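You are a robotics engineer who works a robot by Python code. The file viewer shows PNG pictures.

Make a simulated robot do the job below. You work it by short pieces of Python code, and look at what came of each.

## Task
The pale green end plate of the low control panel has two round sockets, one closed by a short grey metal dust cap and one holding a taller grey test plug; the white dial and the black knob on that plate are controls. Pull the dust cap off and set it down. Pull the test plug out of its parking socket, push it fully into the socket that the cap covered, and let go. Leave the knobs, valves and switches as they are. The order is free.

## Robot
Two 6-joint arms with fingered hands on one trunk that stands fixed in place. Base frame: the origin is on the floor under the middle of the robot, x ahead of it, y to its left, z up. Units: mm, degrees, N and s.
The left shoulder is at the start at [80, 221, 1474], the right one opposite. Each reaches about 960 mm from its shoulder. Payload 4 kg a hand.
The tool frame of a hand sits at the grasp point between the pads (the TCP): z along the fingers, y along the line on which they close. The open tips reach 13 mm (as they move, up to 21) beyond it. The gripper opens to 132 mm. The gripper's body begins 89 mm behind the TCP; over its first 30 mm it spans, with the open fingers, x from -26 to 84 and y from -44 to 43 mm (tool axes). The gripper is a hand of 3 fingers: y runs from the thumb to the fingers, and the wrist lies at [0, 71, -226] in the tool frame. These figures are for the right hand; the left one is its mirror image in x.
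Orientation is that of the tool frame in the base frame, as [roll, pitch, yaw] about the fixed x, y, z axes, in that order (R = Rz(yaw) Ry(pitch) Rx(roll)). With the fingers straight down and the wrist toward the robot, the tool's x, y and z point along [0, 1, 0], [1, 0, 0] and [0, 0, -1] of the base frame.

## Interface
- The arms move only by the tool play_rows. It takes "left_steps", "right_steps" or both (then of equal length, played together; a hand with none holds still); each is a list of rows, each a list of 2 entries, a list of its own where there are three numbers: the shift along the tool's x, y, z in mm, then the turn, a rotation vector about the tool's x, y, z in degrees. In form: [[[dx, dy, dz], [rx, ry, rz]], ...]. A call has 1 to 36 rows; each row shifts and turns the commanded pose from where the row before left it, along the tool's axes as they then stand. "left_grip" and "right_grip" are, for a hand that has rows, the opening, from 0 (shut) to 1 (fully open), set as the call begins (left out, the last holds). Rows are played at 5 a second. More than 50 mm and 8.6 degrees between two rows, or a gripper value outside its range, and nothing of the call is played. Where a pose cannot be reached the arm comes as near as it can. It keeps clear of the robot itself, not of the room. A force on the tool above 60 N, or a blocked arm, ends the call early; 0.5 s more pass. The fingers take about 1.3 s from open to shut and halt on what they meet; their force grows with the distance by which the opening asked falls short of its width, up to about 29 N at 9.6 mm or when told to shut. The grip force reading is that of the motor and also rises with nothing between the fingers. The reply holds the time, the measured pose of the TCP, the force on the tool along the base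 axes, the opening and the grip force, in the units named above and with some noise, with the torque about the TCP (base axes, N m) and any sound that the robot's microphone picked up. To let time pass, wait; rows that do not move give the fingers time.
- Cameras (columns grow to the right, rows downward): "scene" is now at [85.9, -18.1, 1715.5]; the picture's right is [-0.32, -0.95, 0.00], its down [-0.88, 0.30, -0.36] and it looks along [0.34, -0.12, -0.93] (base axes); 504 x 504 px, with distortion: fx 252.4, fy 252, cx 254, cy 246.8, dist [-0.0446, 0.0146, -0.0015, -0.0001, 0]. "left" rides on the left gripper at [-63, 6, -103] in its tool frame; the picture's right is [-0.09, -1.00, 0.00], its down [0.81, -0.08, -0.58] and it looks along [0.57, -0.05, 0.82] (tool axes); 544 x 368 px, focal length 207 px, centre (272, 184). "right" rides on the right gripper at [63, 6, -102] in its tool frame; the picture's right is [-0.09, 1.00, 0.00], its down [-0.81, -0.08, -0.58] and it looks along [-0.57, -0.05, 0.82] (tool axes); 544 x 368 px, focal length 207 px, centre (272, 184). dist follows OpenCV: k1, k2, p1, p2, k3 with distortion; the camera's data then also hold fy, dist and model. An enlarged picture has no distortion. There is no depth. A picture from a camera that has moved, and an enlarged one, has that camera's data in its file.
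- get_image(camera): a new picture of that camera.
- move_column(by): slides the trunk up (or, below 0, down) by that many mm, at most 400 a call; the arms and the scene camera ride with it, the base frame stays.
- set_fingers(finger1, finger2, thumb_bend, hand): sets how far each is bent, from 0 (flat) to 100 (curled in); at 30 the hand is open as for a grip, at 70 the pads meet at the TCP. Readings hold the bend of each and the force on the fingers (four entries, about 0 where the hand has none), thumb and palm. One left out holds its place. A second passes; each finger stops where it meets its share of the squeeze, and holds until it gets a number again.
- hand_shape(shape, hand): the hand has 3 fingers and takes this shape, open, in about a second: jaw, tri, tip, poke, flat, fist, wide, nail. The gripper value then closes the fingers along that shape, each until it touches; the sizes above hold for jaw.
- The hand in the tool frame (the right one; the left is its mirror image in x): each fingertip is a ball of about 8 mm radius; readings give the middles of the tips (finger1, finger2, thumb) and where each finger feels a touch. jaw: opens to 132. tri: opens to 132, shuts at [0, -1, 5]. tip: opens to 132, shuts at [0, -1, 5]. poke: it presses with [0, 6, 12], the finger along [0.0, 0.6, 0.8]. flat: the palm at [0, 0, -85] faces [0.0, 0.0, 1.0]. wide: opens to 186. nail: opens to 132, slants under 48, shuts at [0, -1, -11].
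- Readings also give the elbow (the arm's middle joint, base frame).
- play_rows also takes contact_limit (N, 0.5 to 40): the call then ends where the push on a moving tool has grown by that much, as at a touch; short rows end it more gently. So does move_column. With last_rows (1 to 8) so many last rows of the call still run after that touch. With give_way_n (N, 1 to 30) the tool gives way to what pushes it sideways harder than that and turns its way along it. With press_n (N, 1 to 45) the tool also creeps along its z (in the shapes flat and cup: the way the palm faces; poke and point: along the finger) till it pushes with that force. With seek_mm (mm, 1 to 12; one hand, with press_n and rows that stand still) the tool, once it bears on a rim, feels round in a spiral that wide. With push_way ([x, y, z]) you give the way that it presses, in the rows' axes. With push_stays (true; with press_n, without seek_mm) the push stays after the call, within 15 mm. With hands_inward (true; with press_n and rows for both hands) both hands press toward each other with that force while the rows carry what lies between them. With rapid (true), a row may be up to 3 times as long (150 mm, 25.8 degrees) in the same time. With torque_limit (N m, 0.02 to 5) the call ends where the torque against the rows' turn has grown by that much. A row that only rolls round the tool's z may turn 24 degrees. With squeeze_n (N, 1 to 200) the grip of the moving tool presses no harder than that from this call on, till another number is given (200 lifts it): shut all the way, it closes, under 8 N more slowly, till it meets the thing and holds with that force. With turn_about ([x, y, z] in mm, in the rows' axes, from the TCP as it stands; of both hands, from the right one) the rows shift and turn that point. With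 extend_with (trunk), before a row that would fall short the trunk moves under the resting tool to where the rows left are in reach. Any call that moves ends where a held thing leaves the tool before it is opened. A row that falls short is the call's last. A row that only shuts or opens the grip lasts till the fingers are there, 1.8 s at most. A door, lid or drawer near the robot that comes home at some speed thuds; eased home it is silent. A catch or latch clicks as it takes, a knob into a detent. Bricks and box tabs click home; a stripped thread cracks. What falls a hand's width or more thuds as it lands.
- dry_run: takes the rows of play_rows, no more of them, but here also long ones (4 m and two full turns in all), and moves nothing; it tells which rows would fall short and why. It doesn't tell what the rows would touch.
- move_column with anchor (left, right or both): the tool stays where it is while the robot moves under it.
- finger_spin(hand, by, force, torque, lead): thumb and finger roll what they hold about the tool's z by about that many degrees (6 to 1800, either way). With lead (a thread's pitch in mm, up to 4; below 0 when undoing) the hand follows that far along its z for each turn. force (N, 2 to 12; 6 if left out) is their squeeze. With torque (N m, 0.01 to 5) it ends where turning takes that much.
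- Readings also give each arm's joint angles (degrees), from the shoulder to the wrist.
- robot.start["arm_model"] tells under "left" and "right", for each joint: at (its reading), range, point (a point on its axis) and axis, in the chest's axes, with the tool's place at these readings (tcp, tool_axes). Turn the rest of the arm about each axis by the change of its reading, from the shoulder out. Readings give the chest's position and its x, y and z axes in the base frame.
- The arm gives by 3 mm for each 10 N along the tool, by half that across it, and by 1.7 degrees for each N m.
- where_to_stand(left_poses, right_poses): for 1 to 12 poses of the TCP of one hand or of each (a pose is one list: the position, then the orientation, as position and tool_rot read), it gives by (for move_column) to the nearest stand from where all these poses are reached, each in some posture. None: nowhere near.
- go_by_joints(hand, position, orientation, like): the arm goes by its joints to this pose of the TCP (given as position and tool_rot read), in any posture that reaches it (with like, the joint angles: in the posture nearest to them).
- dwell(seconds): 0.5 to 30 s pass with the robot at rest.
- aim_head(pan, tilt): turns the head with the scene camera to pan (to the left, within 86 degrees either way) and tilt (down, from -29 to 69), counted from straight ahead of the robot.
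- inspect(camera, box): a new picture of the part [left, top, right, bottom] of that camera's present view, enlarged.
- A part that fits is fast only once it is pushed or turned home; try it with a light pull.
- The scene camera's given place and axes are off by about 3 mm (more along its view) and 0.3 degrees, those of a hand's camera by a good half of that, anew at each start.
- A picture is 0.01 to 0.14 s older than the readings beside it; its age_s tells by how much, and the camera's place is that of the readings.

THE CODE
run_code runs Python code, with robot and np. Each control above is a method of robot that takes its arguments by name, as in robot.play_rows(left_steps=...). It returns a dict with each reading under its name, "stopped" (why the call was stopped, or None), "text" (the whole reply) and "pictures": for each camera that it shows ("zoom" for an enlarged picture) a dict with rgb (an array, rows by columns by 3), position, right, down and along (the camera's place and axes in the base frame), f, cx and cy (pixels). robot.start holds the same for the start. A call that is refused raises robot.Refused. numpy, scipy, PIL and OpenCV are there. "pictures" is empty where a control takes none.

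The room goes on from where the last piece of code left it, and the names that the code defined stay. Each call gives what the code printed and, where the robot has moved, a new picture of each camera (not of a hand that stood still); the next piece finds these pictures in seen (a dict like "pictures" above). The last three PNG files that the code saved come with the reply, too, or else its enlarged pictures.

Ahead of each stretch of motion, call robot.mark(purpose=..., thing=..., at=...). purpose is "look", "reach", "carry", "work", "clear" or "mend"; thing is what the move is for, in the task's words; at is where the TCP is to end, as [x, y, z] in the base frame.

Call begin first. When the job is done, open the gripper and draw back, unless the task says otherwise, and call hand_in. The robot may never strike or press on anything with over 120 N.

Request:
begin()

```text
The code runs in /workdir/runs/start0.
clock: 0.0
left_position: [371.1, 186.8, 745.8]
left_tool_rot: [-179.9, 0.1, 89.9]
left_wrist_force: [-0.2, 0.4, 0.2]
left_ft_torque: [-0.01, 0.02, 0.0]
left_opening: 131.9
left_grip_force: 0.0
left_shape: jaw
left_bend: [30.0, 30.0, 30.0]
left_finger forces: [0.1, 0.0, 0.0, 0.0, 0.1, 0.0]
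left_fingertips: [[-12.2, 73.3, 5.8], [12.6, 73.9, 5.2], [0.1, -74.5, 3.8]]
left_joint angles: [-5.4, 1.0, 0.0, 72.8, 3.8, -113.5, 5.7]
left_elbow: [121.9, 213.9, 1102.8]
right_position: [375.9, -177.8, 737.4]
right_tool_rot: [-179.9, 0.0, 90.0]
right_wrist_force: [0.5, -0.7, 0.1]
right_ft_torque: [-0.01, 0.02, -0.01]
right_opening: 131.8
right_grip_force: 0.1
right_shape: jaw
right_bend: [30.0, 30.0, 30.0]
right_finger forces: [0.0, 0.0, 0.0, 0.0, 0.0, 0.0]
right_fingertips: [[12.1, 73.7, 4.0], [-12.1, 74.0, 5.3], [0.4, -75.0, 3.5]]
right_joint angles: [-6.8, 2.4, 0.0, 69.8, 4.7, -111.9, 7.0]
right_elbow: [134.5, -215.6, 1102.4]
trunk travel left (down, up): [-727.0, 113.0]
chest position: [3.2, -0.2, 1478.3]
chest axes: [[1.0, -0.0002, -0.0017], [0.0002, 1.0, 0.0], [0.0017, 0.0, 1.0]]
head pan, tilt: [-18.9, 68.7]
at 0 s; pictures: scene, right, left
```

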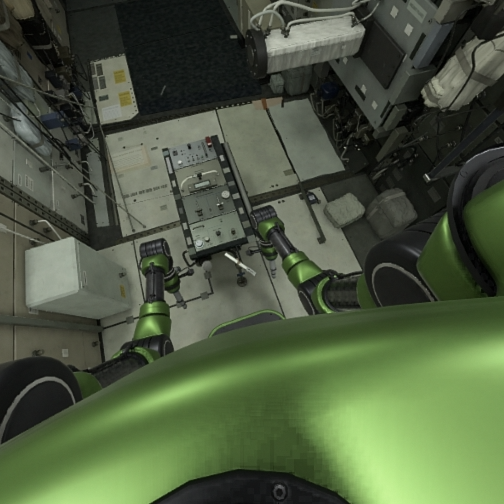

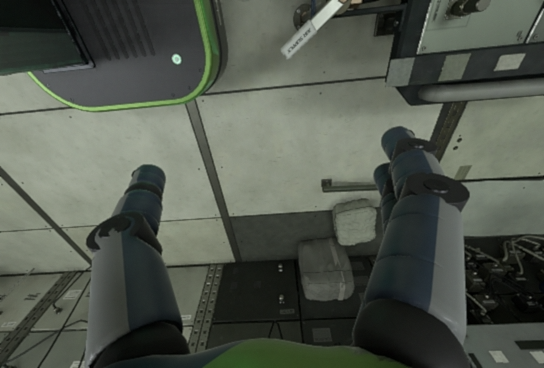

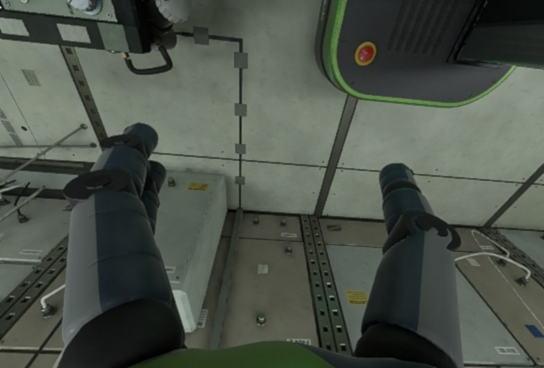

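```python
print(robot.start.keys())
s=robot.start['pictures']['scene']
print({k:v for k,v in s.items() if k!='rgb'})
print(robot.start['arm_model'])
r=robot.inspect(camera='scene',box=[145,120,275,290])
z1=r['pictures']['zoom']
print({k:v for k,v in z1.items() if k!='rgb'}, z1['rgb'].shape)
r=robot.inspect(camera='scene',box=[180,195,255,270])
z2=r['pictures']['zoom']
print({k:v for k,v in z2.items() if k!='rgb'}, z2['rgb'].shape)
```

```text
dict_keys(['stopped', 'text', 'clock', 'left_position', 'left_tool_rot', 'left_wrist_force', 'left_ft_torque', 'left_opening', 'left_grip_force', 'left_shape', 'left_bend', 'left_finger forces', 'left_fingertips', 'left_joint angles', 'left_elbow', 'right_position', 'right_tool_rot', 'right_wrist_force', 'right_ft_torque', 'right_opening', 'right_grip_force', 'right_shape', 'right_bend', 'right_finger forces', 'right_fingertips', 'right_joint angles', 'right_elbow', 'trunk travel left (down, up)', 'chest position', 'chest axes', 'head pan, tilt', 'pictures', 'arm_model'])
{'position': array([  85.9,  -18.1, 1715.5]), 'right': array([-3.237e-01, -9.461e-01,  6.000e-04]), 'down': array([-0.8822,  0.3016, -0.3616]), 'along': array([ 0.342 , -0.1176, -0.9323]), 'f': 252.4, 'cx': 254.0, 'cy': 246.8, 'fy': 252.0, 'dist': array([-0.0446,  0.0146, -0.0015, -0.0001,  0.    ]), 'model': 'radial', 'age_s': 0.021}
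{'left': {'at': [-5.43, 0.99, 0.0, 72.76, 3.79, -113.54, 5.67], 'range': [[-107.0, 107.0], [-66.0, 124.0], [0.0, 0.0], [2.0, 147.0], [-164.0, 164.0], [-115.0, 115.0], [-172.0, 172.0]], 'point': [[77.3, 220.8, 99.9], [77.5, 220.8, -3.7], [79.6, 220.6, -116.2], [122.3, 216.6, -377.9], [216.5, 207.7, -444.8], [438.9, 186.6, -509.5], [394.0, 186.6, -563.3]], 'axis': [[-0.0017, 0.0, 1.0], [-0.0946, -0.9955, -0.0002], [0.0, 0.0, 0.0], [-0.0946, -0.9955, -0.0002], [-0.9562, 0.0908, 0.2782], [-0.0761, -0.9951, 0.0633], [0.641, -0.0002, 0.7676]], 'slides': [False, False, False, False, False, False, False], 'tcp': [368.7, 186.6, -735.3], 'tool_axes': [[0.0002, 1.0, 0.0001], [1.0, -0.0002, 0.0024], [0.0024, 0.0001, -1.0]]}, 'right': {'at': [-6.83, 2.41, 0.0, 69.77, 4.73, -111.87, 7.02], 'range': [[-107.0, 107.0], [-66.0, 124.0], [0.0, 0.0], [2.0, 147.0], [-164.0, 164.0], [-115.0, 115.0], [-172.0, 172.0]], 'point': [[77.3, -220.8, 99.9], [77.5, -220.8, -3.7], [82.3, -220.3, -116.1], [131.4, -214.5, -376.7], [223.5, -203.4, -446.2], [443.4, -177.1, -517.0], [398.6, -177.1, -570.7]], 'axis': [[0.0017, 0.0, -1.0], [0.119, -0.9929, 0.0002], [0.0, 0.0, 0.0], [0.119, -0.9929, 0.0002], [0.9458, 0.1133, -0.3044], [0.0936, -0.9925, -0.0784], [-0.6409, 0.0001, -0.7676]], 'slides': [False, False, False, False, False, False, False], 'tcp': [373.3, -177.1, -742.7], 'tool_axes': [[0.0002, 1.0, 0.0], [1.0, -0.0002, 0.0024], [0.0024, 0.0, -1.0]]}}
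{'position': array([  85.9,  -18.1, 1715.5]), 'right': array([-3.237e-01, -9.461e-01,  6.000e-04]), 'down': array([-0.8822,  0.3016, -0.3616]), 'along': array([ 0.342 , -0.1176, -0.9323]), 'f': 737.1, 'cx': 382.5, 'cy': 376.1, 'age_s': 0.021} (504, 504, 3)
{'position': array([  85.9,  -18.1, 1715.5]), 'right': array([-3.237e-01, -9.461e-01,  6.000e-04]), 'down': array([-0.8822,  0.3016, -0.3616]), 'along': array([ 0.342 , -0.1176, -0.9323]), 'f': 1686.7, 'cx': 496.7, 'cy': 347.8, 'age_s': 0.021} (504, 504, 3)
at 0 s; pictures: 002_zoom.png, 003_zoom.png
```

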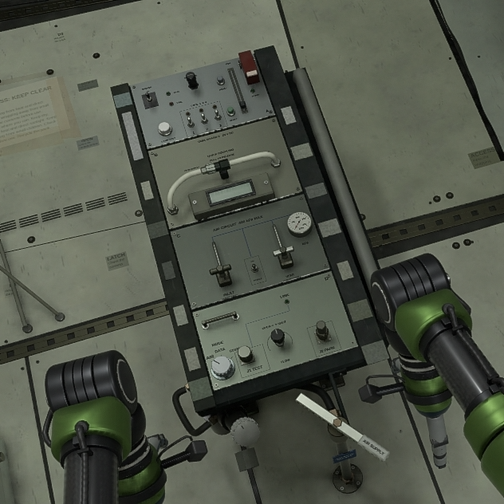

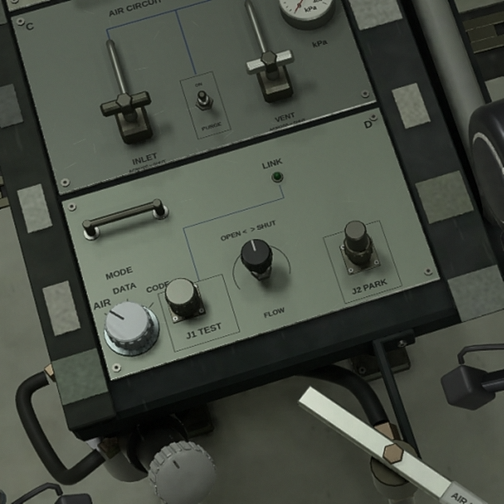

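```python
from PIL import Image
def pi(z): print({k:(np.round(v,4).tolist() if isinstance(v,np.ndarray) else v) for k,v in z.items() if k!='rgb'}, z['rgb'].shape)
z3=robot.inspect(camera='scene',box=[189,221,225,257])['pictures']['zoom'];pi(z3)
z4=robot.inspect(camera='scene',box=[215,213,251,249])['pictures']['zoom'];pi(z4)
z5=robot.inspect(camera='right',box=[380,0,544,110])['pictures']['zoom'];pi(z5)
```

```text
{'position': [85.9, -18.1, 1715.5], 'right': [-0.3237, -0.9461, 0.0006], 'down': [-0.8822, 0.3016, -0.3616], 'along': [0.342, -0.1176, -0.9323], 'f': 3521.4, 'cx': 908.8, 'cy': 360.6, 'age_s': 0.021} (504, 504, 3)
{'position': [85.9, -18.1, 1715.5], 'right': [-0.3237, -0.9461, 0.0006], 'down': [-0.8822, 0.3016, -0.3616], 'along': [0.342, -0.1176, -0.9323], 'f': 3521.4, 'cx': 545.1, 'cy': 472.9, 'age_s': 0.021} (504, 504, 3)
{'position': [381.7, -115.0, 840.4], 'right': [0.9956, -0.0941, 0.0006], 'down': [-0.0772, -0.8138, 0.576], 'along': [-0.0538, -0.5734, -0.8175], 'f': 687.9, 'cx': -358.2, 'cy': 610.3, 'age_s': 0.039} (368, 544, 3)
at 0 s; pictures: 004_zoom.png, 005_zoom.png, 006_zoom.png
```

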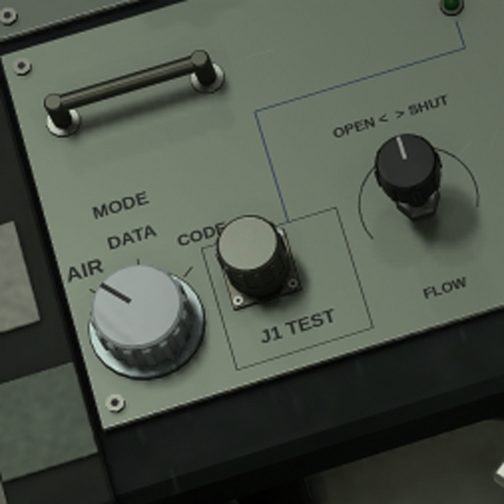

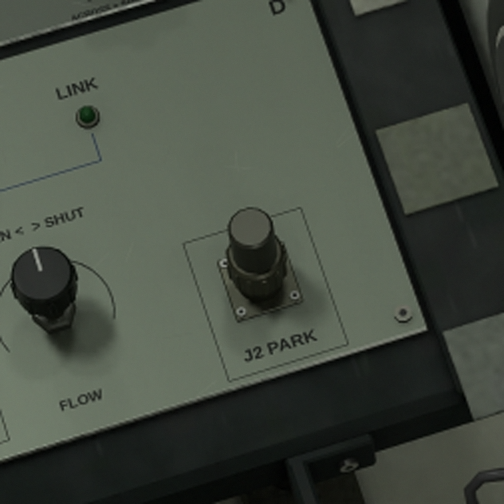

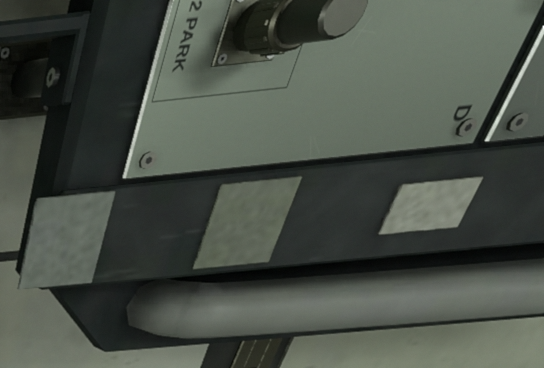

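```python
z6=robot.inspect(camera='left',box=[0,0,200,130])['pictures']['zoom'];pi(z6)
pi(robot.start['pictures']['left']);pi(robot.start['pictures']['right'])
```

```text
{'position': [377.4, 124.6, 847.0], 'right': [-0.9957, -0.0924, 0.0007], 'down': [-0.0753, 0.8149, 0.5747], 'along': [-0.0537, 0.5722, -0.8184], 'f': 564.1, 'cx': 739.8, 'cy': 500.5, 'age_s': 0.026} (368, 544, 3)
{'position': [377.4, 124.6, 847.0], 'right': [-0.9957, -0.0924, 0.0007], 'down': [-0.0753, 0.8149, 0.5747], 'along': [-0.0537, 0.5722, -0.8184], 'f': 207.4, 'cx': 272.0, 'cy': 184.0, 'age_s': 0.026} (368, 544, 3)
{'position': [381.7, -115.0, 840.4], 'right': [0.9956, -0.0941, 0.0006], 'down': [-0.0772, -0.8138, 0.576], 'along': [-0.0538, -0.5734, -0.8175], 'f': 207.4, 'cx': 272.0, 'cy': 184.0, 'age_s': 0.039} (368, 544, 3)
at 0 s; pictures: 007_zoom.png
```

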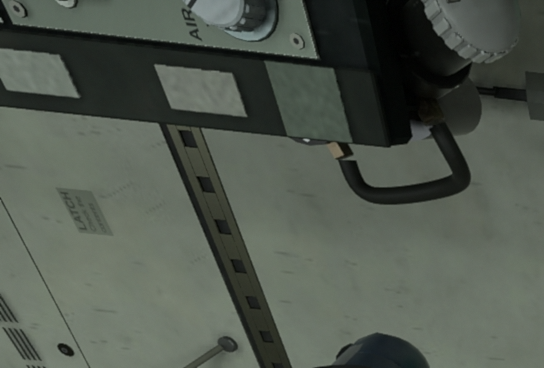

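```python
np.set_printoptions(precision=2,suppress=True)
def ray(z,u,v):
    d=np.array(z['along'])+np.array(z['right'])*(u-z['cx'])/z['f']+np.array(z['down'])*(v-z['cy'])/z.get('fy',z['f'])
    return np.array(z['position'],float),d/np.linalg.norm(d)
def tri(*rays):
    A=np.zeros((3,3));b=np.zeros(3)
    for p,d in rays:
        M=np.eye(3)-np.outer(d,d);A+=M;b+=M@p
    x=np.linalg.solve(A,b)
    return x,[round(float(np.linalg.norm(np.cross(x-p,d))),2) for p,d in rays]
def onz(z,u,v,h):
    p,d=ray(z,u,v);return p+d*(h-p[2])/d[2]
def proj(z,P):
    q=np.array(P)-np.array(z['position']);w=q@z['along']
    return np.array([z['cx']+z['f']*(q@z['right'])/w,z['cy']+z.get('fy',z['f'])*(q@z['down'])/w])
print('near right',tri(ray(z4,403,314),ray(z5,148,160)))
print('far right',tri(ray(z2,374,118),ray(z5,465,127)))
print('near left',tri(ray(z3,115,402),ray(z6,297,41)))
print('far left',tri(ray(z3,22,66),ray(z6,19,10)))
print('plug top',tri(ray(z4,251,229),ray(z5,342,14)))
print('j2 screw',tri(ray(z4,295,296),ray(z5,222,59)))
```

```text
near right (array([ 659.7 , -155.09,  384.88]), [1.84, 1.84])
far right (array([ 807.74, -153.74,  403.5 ]), [2.12, 2.12])
near left (array([652.56, 119.55, 400.59]), [1.98, 1.98])
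far left (array([807.45, 119.44, 405.79]), [1.03, 1.03])
plug top (array([ 687.89, -102.72,  446.94]), [1.54, 1.54])
j2 screw (array([ 679.72, -114.18,  390.2 ]), [1.1, 1.1])
at 0 s; pictures: none, as the robot has not moved
```

```python
H=398
for n,z,u,v,h in [('capTop',z3,247,245,H+30),('J1 s1',z3,237,300,H+2),('J1 s2',z3,292,283,H+2),('dial',z3,137,305,H+25),('dialbase',z3,147,322,H),('knob',z3,407,165,H+40),('knobbase',z3,419,203,H),('h1',z3,63,122,H),('h2',z3,208,77,H),('led',z4,88,117,H),('plugtop',z4,251,229,H+55),('J2 s1',z4,241,311,H+2),('J2 s2',z4,295,296,H+2),('J2 s3',z4,223,263,H+2),
  ('nl',z3,115,402,H),('fl',z3,22,66,H),('nr',z4,403,314,H),('fr',z2,374,118,H),('lever1',z2,305,395,350),('wheel',z2,183,472,330)]:
    print(n,onz(z,u,v,h))
o=[180,0,90]
print(robot.where_to_stand(left_poses=[[685,60,420]+o,[685,60,520]+o,[770,20,410]+o],right_poses=[[688,-103,435]+o,[685,60,435]+o,[685,60,530]+o,[688,-103,530]+o])['text'])
print(robot.where_to_stand(right_poses=[[688,-103,435]+o,[685,60,420]+o,[685,60,530]+o,[688,-103,530]+o,[770,-90,410]+o])['text'])
```

```text
capTop [689.82  52.26 428.  ]
J1 s1 [680.93  63.86 400.  ]
J1 s2 [680.92  40.91 400.  ]
dial [681.26 100.45 423.  ]
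dialbase [684.29 100.77 398.  ]
knob [698.02 -17.45 438.  ]
knobbase [699.22 -17.38 398.  ]
h1 [781.73 111.35 398.  ]
h2 [782.31  49.57 398.  ]
led [781.81 -55.27 398.  ]
plugtop [ 684.43 -100.86  453.  ]
J2 s1 [675.63 -89.59 400.  ]
J2 s2 [ 674.89 -112.44  400.  ]
J2 s3 [698.58 -88.93 400.  ]
nl [654.99 121.45 398.  ]
fl [812.15 121.25 398.  ]
nr [ 653.85 -151.91  398.  ]
fr [ 810.6  -152.17  398.  ]
lever1 [598.93 -20.46 350.  ]
wheel [573.11  98.3  330.  ]
by: None
by: None
at 0 s; pictures: scene
```

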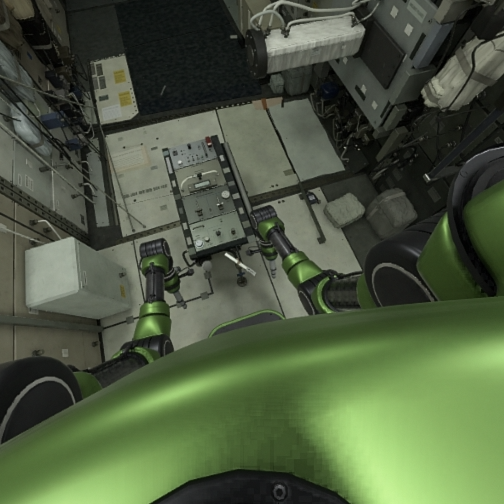

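```python
from scipy.spatial.transform import Rotation as Ro
from scipy.optimize import least_squares
AM=robot.start['arm_model']
def fk(hand,q,chest,pts=False):
    m=AM[hand];R=np.eye(3);t=np.zeros(3);P=[]
    for i in range(7):
        a=np.array(m['axis'][i]);p=np.array(m['point'][i])
        P.append(R@p+t+chest)
        if np.linalg.norm(a)<.5: continue
        Ri=Ro.from_rotvec(a/np.linalg.norm(a)*np.radians(q[i]-m['at'][i])).as_matrix()
        t=R@(p-Ri@p)+t;R=R@Ri
    pos=R@np.array(m['tcp'])+t+chest;Rt=R@np.array(m['tool_axes']).T
    return (pos,Rt,np.array(P)) if pts else (pos,Rt)
def Rrpy(o): return Ro.from_euler('xyz',o,degrees=True).as_matrix()
def rpy(R): return Ro.from_matrix(R).as_euler('xyz',degrees=True)
def ik(hand,pos,R,chest,q0=None):
    m=AM[hand];idx=[0,1,3,4,5,6];rg=np.array(m['range'])[idx]
    q0=np.array(m['at'] if q0 is None else q0)[idx]
    def full(x):
        q=np.zeros(7);q[idx]=x;return q
    def f(x):
        p,Rt=fk(hand,full(x),chest)
        return np.r_[p-pos,300*Ro.from_matrix(Rt@R.T).as_rotvec()]
    s=least_squares(f,np.clip(q0,rg[:,0]+.01,rg[:,1]-.01),bounds=(rg[:,0],rg[:,1]))
    return full(s.x),np.linalg.norm(s.fun)
ch0=np.array(robot.start['chest position'])
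R0=Rrpy([180,0,90])
for dz in [-400,-500,-600,-700]:
    ch=ch0+[0,0,dz]
    for hand,p in [('left',[690,52,420]),('left',[690,52,520]),('left',[770,10,410]),('right',[686,-101,435]),('right',[690,52,435]),('right',[690,52,520]),('right',[760,-100,410])]:
        q,e=ik(hand,np.array(p),R0,ch);print(dz,hand,p,q,round(e,1))
for hand,p in [('left',[690,52,420]),('left',[770,10,410]),('right',[686,-101,435]),('right',[690,52,435]),('right',[690,52,520])]:
    print(hand,p,robot.where_to_stand(**{hand+'_poses':[p+o]})['text'])
```

```text
-400 left [690, 52, 420] [-14.02  51.78   0.    12.1    9.03 -94.01  12.13] 80.7
-400 left [690, 52, 520] [ -13.96   58.7     0.     12.1     9.33 -104.96   13.54] 41.9
-400 left [770, 10, 410] [-15.65  53.52   0.    12.1   10.02 -88.68  13.2 ] 146.4
-400 right [686, -101, 435] [-10.12  52.37   0.    12.11   6.57 -96.77   8.95] 64.6
-400 right [690, 52, 435] [-22.03  53.66   0.    12.11  14.04 -92.68  19.15] 96.8
-400 right [690, 52, 520] [ -21.95   59.49    0.     12.11   14.37 -101.56   20.94] 65.1
-400 right [760, -100, 410] [ -9.25  52.78   0.    12.11   5.96 -90.82   7.87] 125.9
-500 left [690, 52, 420] [ -13.96   58.7     0.     12.1     9.33 -104.96   13.54] 41.9
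-500 left [690, 52, 520] [ -13.94   66.49    0.     11.11    9.9  -115.     15.07] 12.6
-500 left [770, 10, 410] [-15.57  60.09   0.    12.1   10.22 -98.55  14.58] 109.0
-500 right [686, -101, 435] [ -10.08   59.39    0.     12.11    6.85 -107.9    10.02] 26.7
-500 right [690, 52, 435] [ -21.94   60.55    0.     12.11   14.46 -103.11   21.27] 60.2
-500 right [690, 52, 520] [ -21.9    66.7     0.     12.11   15.15 -111.7    23.28] 36.6
-500 right [760, -100, 410] [  -9.21   59.46    0.     12.11    6.11 -101.12    8.73] 87.9
-600 left [690, 52, 420] [ -13.94   66.49    0.     11.11    9.9  -115.     15.07] 12.6
-600 left [690, 52, 520] [ -14.18   77.5     0.      2.     10.26 -115.     16.22] 29.7
-600 left [770, 10, 410] [ -15.52   67.04    0.     12.1    10.7  -108.3    16.12] 81.1
-600 right [686, -101, 435] [ -10.07   70.84    0.      3.68    7.08 -114.01   10.63] 0.0
-600 right [690, 52, 435] [ -21.89   67.81    0.     12.11   15.3  -113.16   23.66] 33.2
-600 right [690, 52, 520] [ -21.93   78.89    0.      2.     15.58 -115.     24.31] 20.7
-600 right [760, -100, 410] [  -9.18   66.52    0.     12.11    6.44 -111.25    9.71] 59.2
-700 left [690, 52, 420] [ -14.18   77.5     0.      2.     10.26 -115.     16.22] 29.7
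-700 left [690, 52, 520] [ -14.66   83.82    0.      2.     11.26 -115.     19.  ] 84.6
-700 left [770, 10, 410] [ -15.51   75.91    0.      8.41   11.28 -115.     17.46] 63.1
-700 right [686, -101, 435] [ -10.38   77.79    0.      2.      7.62 -115.     12.27] 50.8
-700 right [690, 52, 435] [ -22.02   79.78    0.      2.     15.75 -115.     24.83] 22.2
-700 right [690, 52, 520] [ -22.54   85.12    0.      2.     16.85 -115.     28.  ] 56.7
-700 right [760, -100, 410] [  -9.19   78.05    0.      3.01    6.66 -115.     10.2 ] 42.3
left [690, 52, 420] by: None
left [770, 10, 410] by: None
right [686, -101, 435] by: None
right [690, 52, 435] by: None
right [690, 52, 520] by: None
at 0 s; pictures: scene
```

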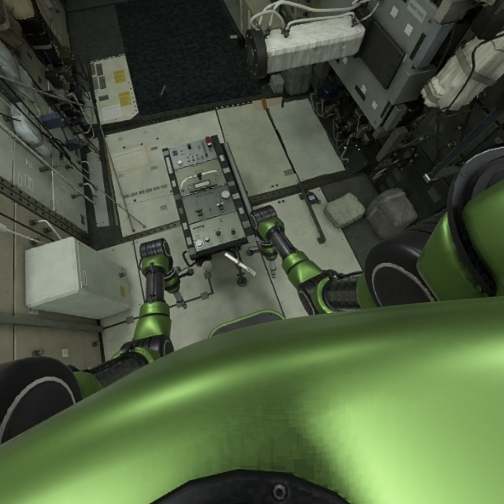

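```python
def best(hand,p,R,ch):
    out=[]
    for q5,q6,q7 in [(0,-60,0),(0,-40,120),(0,-40,-120),(60,-60,60),(-60,-60,-60),(120,60,0),(-120,60,0),(60,-60,-60),(-60,-60,60)]:
        q,e=ik(hand,np.array(p,float),R,ch,[0,30,0,60,q5,q6,q7])
        if e<1 and not any(np.abs(q-x).max()<3 for x in out): out.append(q)
    return out
np.set_printoptions(precision=1,suppress=True,linewidth=200)
for dz in [-500]:
  ch=ch0+[0,0,dz]
  for hand,p in [('left',[690,52,420]),('right',[686,-101,440]),('right',[690,52,440])]:
    for yaw in range(-180,180,30):
        print(dz,hand,p,yaw,best(hand,p,Rrpy([180,0,yaw]),ch))
```

```text
-500 left [690, 52, 420] -180 [array([ -9.1,  42.6,   0. ,  40.4,  40.3, -78.8,  92.5]), array([  -9.1,   42.6,    0. ,   40.3, -139.7,   78.8,  -87.5])]
-500 left [690, 52, 420] -150 [array([-10.6,  34.1,   0. ,  55.5,  32.6, -65. , 123.1]), array([ -10.6,   34.1,    0. ,   55.5, -147.4,   65. ,  -56.9])]
-500 left [690, 52, 420] -120 [array([-13.7,  30. ,   0. ,  62.4,  12.9, -54.3, 159.8])]
-500 left [690, 52, 420] -90 [array([ -17.4,   30. ,    0. ,   62.3,  -13.6,  -54.5, -158.5])]
-500 left [690, 52, 420] -60 [array([ -20.4,   34.3,    0. ,   55.1,  -33. ,  -65.4, -122. ]), array([-20.4,  34.3,   0. ,  55.1, 147. ,  65.4,  58. ])]
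-500 left [690, 52, 420] -30 [array([-21.9,  43. ,   0. ,  39.7, -40.3, -79.2, -91.6]), array([-21.9,  43. ,   0. ,  39.7, 139.7,  79.2,  88.5])]
-500 left [690, 52, 420] 0 []
-500 left [690, 52, 420] 30 []
-500 left [690, 52, 420] 60 []
-500 left [690, 52, 420] 90 []
-500 left [690, 52, 420] 120 []
-500 left [690, 52, 420] 150 []
-500 right [686, -101, 440] -180 [array([-17.5,  46.9,   0. ,  35.7, -38. , -95.4, -71.9]), array([-17.5,  46.9,   0. ,  35.7, 142. ,  95.4, 108.2])]
-500 right [686, -101, 440] -150 [array([ -17.7,   36.8,    0. ,   54.1,  -39.2,  -82.9, -100.2]), array([-17.6,  36.8,   0. ,  54.1, 140.8,  82.9,  79.8])]
-500 right [686, -101, 440] -120 [array([ -15.9,   30.2,    0. ,   65.4,  -29.8,  -68.3, -129.7]), array([-15.9,  30.2,   0. ,  65.4, 150.2,  68.3,  50.3])]
-500 right [686, -101, 440] -90 [array([ -12.7,   26.9,    0. ,   70.7,   -9.5,  -58.7, -165.3])]
-500 right [686, -101, 440] -60 [array([ -8.9,  27.4,   0. ,  69.9,  15.5, -60.2, 155.7])]
-500 right [686, -101, 440] -30 [array([ -5.9,  31.5,   0. ,  63.1,  33.2, -71.8, 121.8]), array([  -5.9,   31.6,    0. ,   63.1, -146.8,   71.8,  -58.2])]
-500 right [686, -101, 440] 0 [array([ -4.7,  39. ,   0. ,  50.3,  39.9, -86.5,  93.2]), array([  -4.7,   39. ,    0. ,   50.3, -140.1,   86.5,  -86.8])]
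-500 right [686, -101, 440] 30 [array([ -5.2,  50.6,   0. ,  28.5,  36. , -97. ,  64. ]), array([  -5.2,   50.7,    0. ,   28.4, -144. ,   96.9, -116. ])]
-500 right [686, -101, 440] 60 []
-500 right [686, -101, 440] 90 []
-500 right [686, -101, 440] 120 []
-500 right [686, -101, 440] 150 []
-500 right [690, 52, 440] -180 []
-500 right [690, 52, 440] -150 []
-500 right [690, 52, 440] -120 [array([ -29.4,   44.9,    0. ,   39.4,  -37.1,  -66.4, -110.9]), array([-29.4,  45. ,   0. ,  39.4, 142.9,  66.4,  69.2])]
-500 right [690, 52, 440] -90 [array([ -26.9,   38.1,    0. ,   51.8,  -20.7,  -55. , -146.5]), array([-26.9,  38.1,   0. ,  51.8, 159.2,  55. ,  33.5])]
-500 right [690, 52, 440] -60 [array([-23.5,  36.6,   0. ,  54.4,   5.4, -51.4, 171.6])]
-500 right [690, 52, 440] -30 [array([-20.3,  40.1,   0. ,  48.3,  28.7, -59.1, 131.8]), array([ -20.3,   40.1,    0. ,   48.3, -151.3,   59. ,  -48.2])]
-500 right [690, 52, 440] 0 [array([-18.4,  50. ,   0. ,  29.8,  40.4, -70.5,  97.6]), array([ -18.4,   50. ,    0. ,   29.7, -139.6,   70.4,  -82.4])]
-500 right [690, 52, 440] 30 []
-500 right [690, 52, 440] 60 []
-500 right [690, 52, 440] 90 []
-500 right [690, 52, 440] 120 []
-500 right [690, 52, 440] 150 []
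at 0 s; pictures: none, as the robot has not moved
```

```python
RW=Rrpy([180,0,-45])
for dz in [-350,-400,-450,-500]:
    ch=ch0+[0,0,dz]
    for p in [[690,52,410],[690,52,520],[686,-101,440],[765,-105,410],[740,-130,405]]:
        q,e=ik('right',np.array(p,float),RW,ch,[0,30,0,60,20,-60,140]);print(dz,p,q,round(e,1))
ow=[180,0,-45]
print(robot.where_to_stand(right_poses=[p+ow for p in [[690,52,410],[690,52,520],[686,-101,440],[765,-105,410]]])['text'])
def rows_from(poses,p0,R0):
    rows=[];p,R=np.array(p0,float),R0
    for p1,R1 in poses:
        rows.append([(R.T@(np.array(p1)-p)).round(3).tolist(),np.degrees(Ro.from_matrix(R.T@R1).as_rotvec()).round(3).tolist()])
        p,R=np.array(p1,float),R1
    return rows
def ease(n,k=0.25):
    t=(np.arange(n)+.5)/n;v=np.minimum(1,np.minimum(t,1-t)/k);return np.cumsum(v)/v.sum()
last=robot.start
def cur(r=None):
    r=r or last;return np.array(r['right_position']),Rrpy(r['right_tool_rot'])
p0,Rc=cur()
pT=np.array([690,52,960.])
S=ease(20,.18)
poses=[(p0+(pT-p0)*np.array([s,s,s**1.7]),Rrpy([180,0,90-135*s])) for s in S]
q=robot.start['right_joint angles']
for p,R in poses:
    q,e=ik('right',p,R,ch0,q);print(p,q,round(e,1))
rows=rows_from(poses,p0,Rc)
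print(np.max([np.linalg.norm(r[1]) for r in rows]))
print(robot.dry_run(right_steps=rows)['text'])
```

```text
-350 [690, 52, 410] [-22.   44.2   0.   12.1  43.4 -20.4 120.6] 50.2
-350 [690, 52, 520] [-21.8  43.    0.   30.8  24.  -38.8 142.7] 0.0
-350 [686, -101, 440] [ -7.2  44.7   0.   12.1  47.4 -32.3 106.8] 2.6
-350 [765, -105, 410] [ -6.5  45.4   0.   12.1  51.5 -28.6 101.2] 74.8
-350 [740, -130, 405] [ -4.3  44.1   0.   12.1  52.4 -30.1  98.7] 58.4
-400 [690, 52, 410] [-21.9  47.6   0.   12.1  36.2 -24.8 128.3] 21.8
-400 [690, 52, 520] [-21.8  38.4   0.   47.9  19.3 -50.4 149.3] 0.0
-400 [686, -101, 440] [ -7.2  32.7   0.   44.1  32.  -48.1 126.6] 0.0
-400 [765, -105, 410] [ -6.3  48.7   0.   12.1  46.1 -32.4 107.6] 47.4
-400 [740, -130, 405] [ -4.1  47.5   0.   12.1  47.  -34.1 105.1] 30.3
-450 [690, 52, 410] [-21.8  45.4   0.   24.4  26.2 -35.1 139.9] 0.0
-450 [690, 52, 520] [-21.8  37.3   0.   58.2  17.2 -59.2 152.8] 0.0
-450 [686, -101, 440] [ -7.2  29.8   0.   57.6  27.9 -57.3 133.3] 0.0
-450 [765, -105, 410] [ -6.1  52.3   0.   12.1  41.4 -36.8 113.3] 22.8
-450 [740, -130, 405] [ -3.9  51.2   0.   12.1  42.3 -38.7 110.9] 5.0
-500 [690, 52, 410] [-21.8  38.9   0.   45.3  19.9 -48.4 148.3] 0.0
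-500 [690, 52, 520] [-21.8  37.9   0.   65.5  16.1 -66.7 155.3] 0.0
-500 [686, -101, 440] [ -7.2  29.    0.   67.2  25.7 -65.2 137.8] 0.0
-500 [765, -105, 410] [ -6.   56.1   0.   12.1  37.6 -41.6 118.2] 1.1
-500 [740, -130, 405] [ -3.9  41.8   0.   39.3  31.8 -53.4 125.9] 0.0
by: -700.0
[ 378.6 -175.9  737.5] [  -6.8    2.7    0.    69.7    5.5 -112.2    8.2] 0.0
[ 386.5 -170.   738.1] [  -6.9    4.     0.    68.3    7.9 -111.7   11.7] 0.0
[ 399.8 -160.3  740.2] [  -7.1    5.9    0.    66.3   11.8 -110.6   17.7] 0.0
[ 418.3 -146.7  744.8] [  -7.4    8.5    0.    63.9   17.1 -108.8   25.8] 0.0
[ 437.4 -132.8  751.3] [  -7.7   10.8    0.    62.1   22.1 -106.5   34. ] 0.0
[ 456.5 -118.8  759.5] [  -8.1   12.8    0.    60.8   26.7 -103.7   42.2] 0.0
[ 475.6 -104.8  769.1] [  -8.7   14.6    0.    60.    30.8 -100.6   50.2] 0.0
[494.7 -90.8 780.1] [ -9.3  16.3   0.   59.6  34.3 -97.   58.2] 0.0
[513.8 -76.9 792.4] [-10.1  17.7   0.   59.6  37.1 -93.1  66.2] 0.0
[532.9 -62.9 805.9] [-11.   19.1   0.   59.9  39.1 -89.   74.3] 0.0
[552.1 -48.9 820.7] [-12.   20.6   0.   60.4  40.2 -84.6  82.5] 0.0
[571.2 -35.  836.6] [-13.1  22.    0.   60.9  40.4 -80.1  90.9] 0.0
[590.3 -21.  853.7] [-14.3  23.7   0.   61.3  39.5 -75.7  99.5] 0.0
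[609.4  -7.  871.8] [-15.7  25.5   0.   61.5  37.6 -71.3 108.6] 0.0
[628.5   7.  891. ] [-17.1  27.6   0.   61.3  34.6 -67.2 118.2] 0.0
[647.6  20.9 911.3] [-18.5  30.1   0.   60.6  30.4 -63.6 128.2] 0.0
[666.1  34.5 932. ] [-19.9  33.    0.   59.3  25.3 -60.6 138.4] 0.0
[679.4  44.2 947.4] [-20.9  35.3   0.   57.9  21.1 -58.7 146. ] 0.0
[687.3  50.1 956.8] [-21.6  36.9   0.   56.8  18.5 -57.8 150.6] 0.0
[690.  52. 960.] [-21.8  37.4   0.   56.4  17.5 -57.5 152.2] 0.0
8.209
every row is in reach
right fingertips at the last pose, as now bent (base frame): [[645.0, -8.0, 955.0], [628.0, 9.0, 955.0], [742.0, 106.0, 957.0]]
at 0 s; pictures: scene
```

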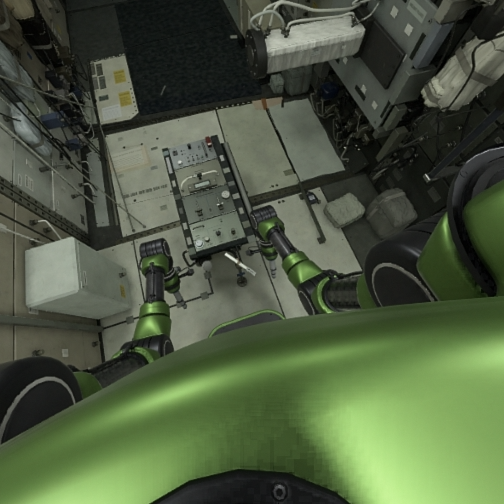

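```python
L0=robot.start['pictures']['left'];Rr0=robot.start['pictures']['right'];S0=robot.start['pictures']['scene']
for h in [100,200,300]:
    print(h,'base edge L',onz(L0,322,50,h),onz(L0,345,92,h),onz(L0,420,104,h),' R',onz(Rr0,222,50,h),' scene',onz(S0,245,313,h),onz(S0,212,328,h))
for P in [[371,187,200],[287,187,200],[455,187,200],[455,187,400],[500,187,450]]:
    print(P,proj(L0,P),proj(S0,P))
za=robot.inspect(camera='scene',box=[120,220,300,345])['pictures']['zoom']
```

```text
100 base edge L [223.5 139.3 100. ] [119.3 248.6 100. ] [-150.9  262.5  100. ]  R [ 229.9 -130.5  100. ]  scene [277.4 -25.4 100. ] [257.8 192.9 100. ]
200 base edge L [244.1 137.3 200. ] [153.9 232.  200. ] [-80.2 244.1 200. ]  R [ 250.4 -128.4  200. ]  scene [265.6 -24.9 200. ] [247.1 179.9 200. ]
300 base edge L [264.7 135.4 300. ] [188.4 215.4 300. ] [ -9.4 225.6 300. ]  R [ 270.9 -126.3  300. ]  scene [253.7 -24.5 300. ] [236.5 166.8 300. ]
[371, 187, 200] [272.1  66.5] [205.2 307.6]
[287, 187, 200] [302.5  69.7] [209.  321.6]
[455, 187, 200] [241.1  63.2] [201.6 294.1]
[455, 187, 400] [228.5  73.4] [194.3 287. ]
[500, 187, 450] [196.9  74.7] [190.  276.7]
at 0 s; pictures: 020_zoom.png
```

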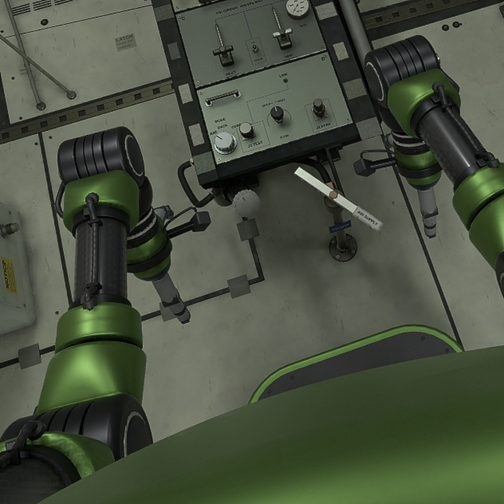

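```python
p0,Rc=cur()
pT=np.array([690,52,985.])
S=ease(20,.18)
poses=[(p0+(pT-p0)*np.array([s,s,s**1.6]),Rrpy([180,0,90-135*s])) for s in S]
rows=rows_from(poses,p0,Rc)
d=robot.dry_run(right_steps=rows)['text'];print(d)
def show(r):
    print('stopped',r['stopped'],'clock',r['clock'])
    for k in ['right_position','right_tool_rot','right_wrist_force','right_ft_torque','right_opening','right_grip_force','right_finger forces','right_fingertips','right_joint angles','chest position']:
        print(' ',k,r.get(k))
if d.startswith('every row'):
    robot.mark(purpose='reach',thing='dust cap',at=[690,52,420])
    last=robot.play_rows(right_steps=rows,right_grip=0.40);print(last['text'])
    picsA=last['pictures']
    if last['stopped'] is None:
        last=robot.move_column(by=-400);print(last['text'])
```

```text
every row is in reach
right fingertips at the last pose, as now bent (base frame): [[645.0, -8.0, 981.0], [628.0, 9.0, 981.0], [742.0, 106.0, 982.0]]
clock: 5.4
left_position: [370.9, 186.4, 745.1]
left_tool_rot: [-179.9, 0.1, 89.9]
left_wrist_force: [-0.2, 0.9, -0.9]
left_ft_torque: [0.04, 0.01, 0.03]
left_opening: 131.9
left_grip_force: 0.1
left_shape: jaw
left_bend: [30.0, 30.0, 30.0]
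left_finger forces: [0.0, 0.0, 0.1, 0.1, 0.0, 0.0]
left_fingertips: [[-12.2, 73.3, 5.8], [12.6, 73.9, 5.2], [0.1, -74.5, 3.8]]
left_joint angles: [-5.4, 0.9, 0.0, 72.9, 3.8, -113.6, 5.6]
left_elbow: [123.0, 217.4, 1099.3]
right_position: [690.3, 51.8, 986.6]
right_tool_rot: [180.0, 0.1, -44.9]
right_wrist_force: [0.7, 0.4, -0.3]
right_ft_torque: [0.01, 0.0, 0.02]
right_opening: 53.2
right_grip_force: 0.1
right_shape: jaw
right_bend: [54.0, 54.0, 54.0]
right_finger forces: [0.0, 0.1, 0.0, 0.1, 0.0, 0.1]
right_fingertips: [[11.7, 34.0, 4.8], [-12.0, 34.2, 4.9], [0.3, -35.8, 3.9]]
right_joint angles: [-21.8, 37.1, 0.0, 61.3, 16.8, -61.8, 153.6]
right_elbow: [316.2, -125.7, 1195.9]
right joints allow a turn about the tool's z of: [10.0, -70.0]
trunk travel left (down, up): [-727.0, 113.0]
chest position: [3.6, 0.5, 1479.6]
chest axes: [[1.0, 0.0, -0.0026], [0.0, 1.0, -0.0006], [0.0026, 0.0006, 1.0]]
head pan, tilt: [-18.9, 68.7]
clock: 11.0
left_position: [371.3, 187.0, 344.3]
left_tool_rot: [-179.9, 0.1, 89.9]
left_wrist_force: [-0.1, 0.0, 0.7]
left_ft_torque: [-0.02, 0.01, -0.02]
left_opening: 131.9
left_grip_force: 0.1
left_shape: jaw
left_bend: [30.0, 30.0, 30.0]
left_finger forces: [0.1, 0.1, 0.1, 0.0, 0.0, 0.0]
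left_fingertips: [[-12.2, 73.3, 5.8], [12.6, 73.9, 5.2], [0.1, -74.5, 3.8]]
left_joint angles: [-5.4, 1.2, 0.0, 72.1, 3.8, -113.1, 5.6]
left_elbow: [123.9, 217.9, 702.9]
right_position: [689.0, 51.2, 587.1]
right_tool_rot: [180.0, 0.1, -44.9]
right_wrist_force: [0.2, -0.5, 0.0]
right_ft_torque: [0.01, 0.01, 0.03]
right_opening: 53.2
right_grip_force: 0.0
right_shape: jaw
right_bend: [54.0, 54.0, 54.0]
right_finger forces: [0.0, 0.0, 0.1, 0.1, 0.0, 0.1]
right_fingertips: [[11.7, 34.0, 4.8], [-12.0, 34.2, 4.9], [0.3, -35.8, 3.9]]
right_joint angles: [-21.8, 37.1, 0.0, 60.7, 16.8, -61.3, 153.4]
right_elbow: [316.0, -125.6, 802.4]
trunk travel left (down, up): [-327.0, 513.0]
chest position: [3.5, 0.0, 1082.0]
chest axes: [[1.0, 0.0, -0.0026], [0.0, 1.0, -0.0005], [0.0026, 0.0005, 1.0]]
head pan, tilt: [-18.9, 68.7]
at 11 s; pictures: scene, right, left
```

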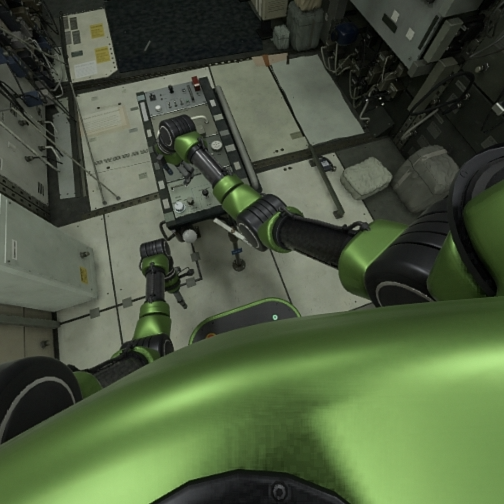

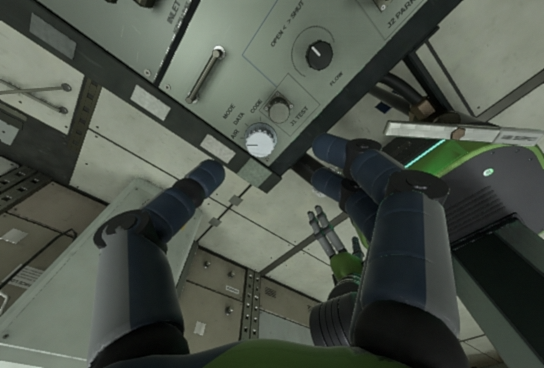

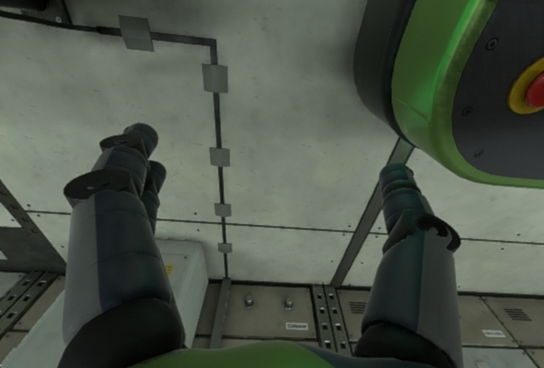

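```python
np.set_printoptions(precision=2,suppress=True,linewidth=200)
seenB=dict(seen)
b1=robot.inspect(camera='right',box=[225,70,335,170])['pictures']['zoom'];pi(b1)
b2=robot.inspect(camera='scene',box=[168,182,210,224])['pictures']['zoom'];pi(b2)
b3=robot.inspect(camera='right',box=[170,0,440,180])['pictures']['zoom'];pi(b3)
```

```text
{'position': [730.2, 2.9, 689.8], 'right': [-0.7684, -0.64, 0.0036], 'down': [-0.5228, 0.6309, 0.5735], 'along': [-0.3693, 0.4388, -0.8193], 'f': 763.2, 'cx': 242.6, 'cy': 419.5, 'age_s': 0.029} (368, 544, 3)
{'position': [86.4, -17.4, 1318.3], 'right': [-0.3235, -0.9462, 0.0013], 'down': [-0.8825, 0.3013, -0.3611], 'along': [0.3412, -0.118, -0.9325], 'f': 2996.0, 'cx': 1027.2, 'cy': 774.7, 'age_s': 0.045} (504, 504, 3)
{'position': [730.2, 2.9, 689.8], 'right': [-0.7684, -0.64, 0.0036], 'down': [-0.5228, 0.6309, 0.5735], 'along': [-0.3693, 0.4388, -0.8193], 'f': 417.8, 'cx': 205.5, 'cy': 370.7, 'age_s': 0.029} (368, 544, 3)
at 11 s; pictures: 025_zoom.png, 026_zoom.png, 027_zoom.png
```

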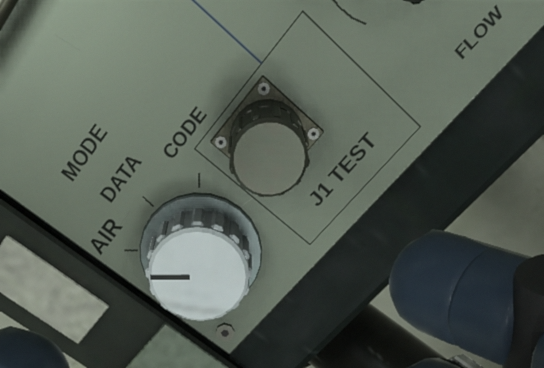

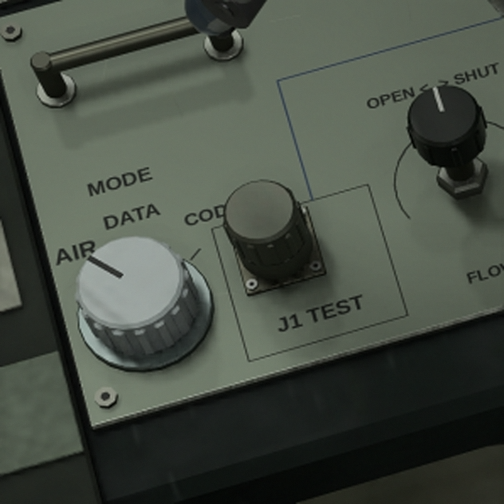

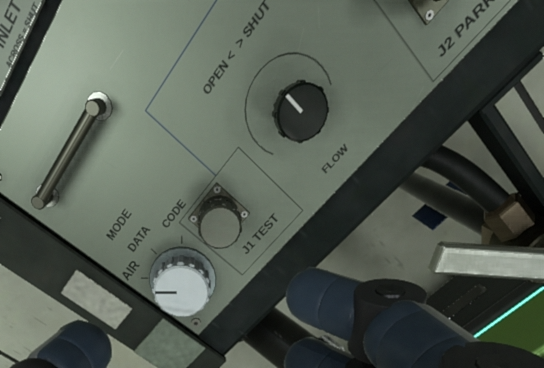

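```python
pairs={'capTop':((269,159),(260,211),(247,245)),
'frame near-left':((310,244),(248,361),(236,369)),
'frame near-right':((420,126),(408,315),(372,326)),
'frame far-right':((304,11),(369,185),(337,207)),
'frame far-left':((195,148),(213,229),(203,248)),
'screw nr':((314,133),(316,266),(292,283)),
'corner screw':((224,331),(105,397),(115,402)),
'dial top':((198,276),(130,283),(137,305))}
for k,(a,b,c) in pairs.items():
    print(k,tri(ray(b1,*a),ray(b2,*b)),tri(ray(b1,*a),ray(z3,*c)),tri(ray(b2,*b),ray(z3,*c)))
print('knob',tri(ray(b3,302,111),ray(b2,445,119)))
print('blue corner',tri(ray(b3,146,110),ray(b2,277,80)))
print('handle',tri(ray(b3,38,202),ray(b2,42,61)))
print('J2 frame nl',tri(ray(b3,434,81),ray(z4,229,381)))
```

```text
capTop (array([678.82,  50.47, 449.98]), [0.0, 0.0]) (array([679.05,  50.67, 450.76]), [0.35, 0.35]) (array([681.18,  51.  , 446.48]), [0.25, 0.25])
frame near-left (array([641.24,  69.91, 422.81]), [0.4, 0.4]) (array([641.69,  69.77, 423.97]), [0.55, 0.55]) (array([644.61,  70.78, 417.56]), [0.04, 0.04])
frame near-right (array([641.08,  14.83, 422.85]), [0.26, 0.26]) (array([641.74,  14.88, 424.83]), [0.11, 0.11]) (array([646.08,  14.95, 414.76]), [0.09, 0.09])
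frame far-right (array([694.49,  14.47, 424.07]), [0.14, 0.14]) (array([694.83,  14.28, 426.6 ]), [0.22, 0.22]) (array([699.45,  14.44, 416.78]), [0.14, 0.14])
frame far-left (array([695.01,  69.31, 423.52]), [0.25, 0.25]) (array([695.32,  68.95, 425.39]), [0.37, 0.37]) (array([699.04,  69.96, 417.76]), [0.15, 0.15])
screw nr (array([667.74,  39.26, 426.04]), [0.12, 0.12]) (array([668.22,  39.27, 427.92]), [0.39, 0.39]) (array([672.34,  39.94, 419.  ]), [0.12, 0.12])
corner screw (array([643.01, 118.41, 423.06]), [0.68, 0.68]) (array([643.41, 118.03, 423.97]), [0.73, 0.73]) (array([645.77, 119.43, 419.21]), [0.23, 0.23])
dial top (array([670.14,  98.36, 443.19]), [0.36, 0.36]) (array([670.75,  97.84, 445.17]), [0.62, 0.62]) (array([675.44,  99.51, 435.55]), [0.21, 0.21])
knob (array([686.83, -17.18, 459.92]), [0.29, 0.29])
blue corner (array([745.1 ,  33.8 , 425.96]), [0.37, 0.37])
handle (array([765.76, 107.24, 442.84]), [0.92, 0.92])
J2 frame nl (array([637.01, -74.1 , 424.16]), [0.77, 0.77])
at 11 s; pictures: none, as the robot has not moved
```

```python
L1=seenB['left']
print('button',tri(ray(L0,366,53),ray(L1,540,89)))
for h in [200,240,280]:
    print(h,[onz(L1,u,v,h).round(0)[:2].tolist() for u,v in [(357,40),(362,95),(392,50),(395,100),(415,145),(460,176)]])
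H=423
print('J2',onz(z4,241,311,H+3),onz(z4,295,296,H+3),onz(z4,223,263,H+3),'J1',onz(z3,237,300,H+3),onz(z3,292,283,H+3))
for h in [465,470,475,480]: print(onz(z4,251,229,h))
print('corners',onz(z4,427,329,H),onz(z2,378,103,H),'led',onz(z4,88,117,H))
chB=np.array(last['chest position'])
for dz in [0,-50,-100]:
    ch=chB+[0,0,dz]
    for p in [[679,51,444],[679,51,520],[674,-98,465],[735,-120,435]]:
        q,e=ik('right',np.array(p,float),RW,ch,[0,30,0,60,20,-60,140]);print(dz,p,q,round(e,1))
```

```text
button (array([150.27, 135.52, 259.87]), [3.17, 3.17])
200 [[294.0, 119.0], [272.0, 167.0], [256.0, 123.0], [233.0, 169.0], [183.0, 220.0], [96.0, 260.0]]
240 [[307.0, 120.0], [289.0, 160.0], [276.0, 124.0], [256.0, 162.0], [214.0, 204.0], [142.0, 238.0]]
280 [[321.0, 120.0], [306.0, 153.0], [295.0, 124.0], [279.0, 155.0], [246.0, 189.0], [187.0, 216.0]]
J2 [663.97 -88.18 426.  ] [ 663.25 -110.57  426.  ] [686.47 -87.53 426.  ] J1 [669.17  62.24 426.  ] [669.16  39.75 426.  ]
[ 678.74 -100.07  465.  ]
[676.37 -99.74 470.  ]
[674.   -99.41 475.  ]
[671.63 -99.09 480.  ]
corners [ 633.73 -156.42  423.  ] [ 809.84 -157.35  423.  ] led [768.6  -54.56 423.  ]
0 [679, 51, 444] [-22.06  45.12   0.    21.24  28.34 -31.93 137.47] 0.0
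0 [679, 51, 520] [-22.06  35.88   0.    51.75  18.7  -51.55 150.17] 0.0
0 [674, -98, 465] [ -7.65  28.42   0.    55.01  29.02 -53.55 131.45] 0.0
0 [735, -120, 435] [ -4.91  49.29   0.    12.11  44.06 -36.04 109.28] 13.4
-50 [679, 51, 444] [-22.06  37.19   0.    45.03  20.27 -46.45 147.78] 0.0
-50 [679, 51, 520] [-22.05  35.1    0.    61.46  16.85 -60.05 153.45] 0.0
-50 [674, -98, 465] [ -7.65  26.97   0.    65.76  26.28 -61.8  136.56] 0.0
-50 [735, -120, 435] [ -4.82  42.86   0.    33.12  33.56 -48.63 123.42] 0.0
-100 [679, 51, 444] [-22.06  35.28   0.    56.81  17.68 -55.79 151.89] 0.0
-100 [679, 51, 520] [-22.05  35.8    0.    68.6   15.76 -67.58 155.9 ] 0.0
-100 [674, -98, 465] [ -7.65  27.07   0.    73.93  24.66 -69.27 140.46] 0.0
-100 [735, -120, 435] [ -4.81  38.96   0.    48.84  29.03 -58.75 131.04] 0.0
at 11 s; pictures: none, as the robot has not moved
```

```python
robot.mark(purpose='reach',thing='dust cap',at=[680,52,448])
last=robot.move_column(by=-70);show(last);print(last['left_position'],last['left_wrist_force'])
c1=robot.inspect(camera='right',box=[210,75,345,175])['pictures']['zoom'];pi(c1)
sc=robot.get_image(camera='scene')['pictures']['scene']
u,v=proj(sc,[679,51,440]);print(u,v)
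c2=robot.inspect(camera='scene',box=[int(u-21),int(v-21),int(u+21),int(v+21)])['pictures']['zoom'];pi(c2)
u,v=proj(sc,[675,-99,450]);print(u,v)
c3=robot.inspect(camera='scene',box=[int(u-21),int(v-21),int(u+21),int(v+21)])['pictures']['zoom'];pi(c3)
```

```text
stopped None clock 12.6
  right_position [690.0, 52.2, 516.5]
  right_tool_rot [180.0, 0.1, -44.9]
  right_wrist_force [0.1, 0.3, -0.4]
  right_ft_torque [0.0, 0.0, -0.02]
  right_opening 53.2
  right_grip_force 0.0
  right_finger forces [0.0, 0.0, 0.1, 0.0, 0.1, 0.1]
  right_fingertips [[11.7, 34.0, 4.8], [-12.0, 34.2, 4.9], [0.3, -35.8, 3.9]]
  right_joint angles [-21.8, 37.2, 0.0, 61.2, 16.7, -61.8, 153.6]
  chest position [2.7, 1.6, 1007.6]
[370.2, 185.3, 276.3] [-0.2, -0.4, -0.4]
{'position': [730.7, 3.2, 621.0], 'right': [-0.7691, -0.639, 0.0016], 'down': [-0.5217, 0.6294, 0.5759], 'along': [-0.3691, 0.4421, -0.8175], 'f': 763.2, 'cx': 251.8, 'cy': 401.1, 'age_s': 0.046} (368, 544, 3)
185.19374084596262 190.36293253798394
{'position': [86.1, -17.5, 1245.5], 'right': [-0.3236, -0.9462, 0.0013], 'down': [-0.8825, 0.3013, -0.3611], 'along': [0.3413, -0.118, -0.9325], 'f': 2984.0, 'cx': 1072.7, 'cy': 927.9, 'age_s': 0.029} (504, 504, 3)
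223.65968370085764 178.79867700157428
{'position': [86.1, -17.5, 1245.5], 'right': [-0.3236, -0.9462, 0.0013], 'down': [-0.8825, 0.3013, -0.3611], 'along': [0.3413, -0.118, -0.9325], 'f': 2996.0, 'cx': 621.8, 'cy': 1072.9, 'age_s': 0.029} (504, 504, 3)
at 13 s; pictures: scene, right, left, 029_zoom.png, 031_zoom.png, 032_zoom.png
```

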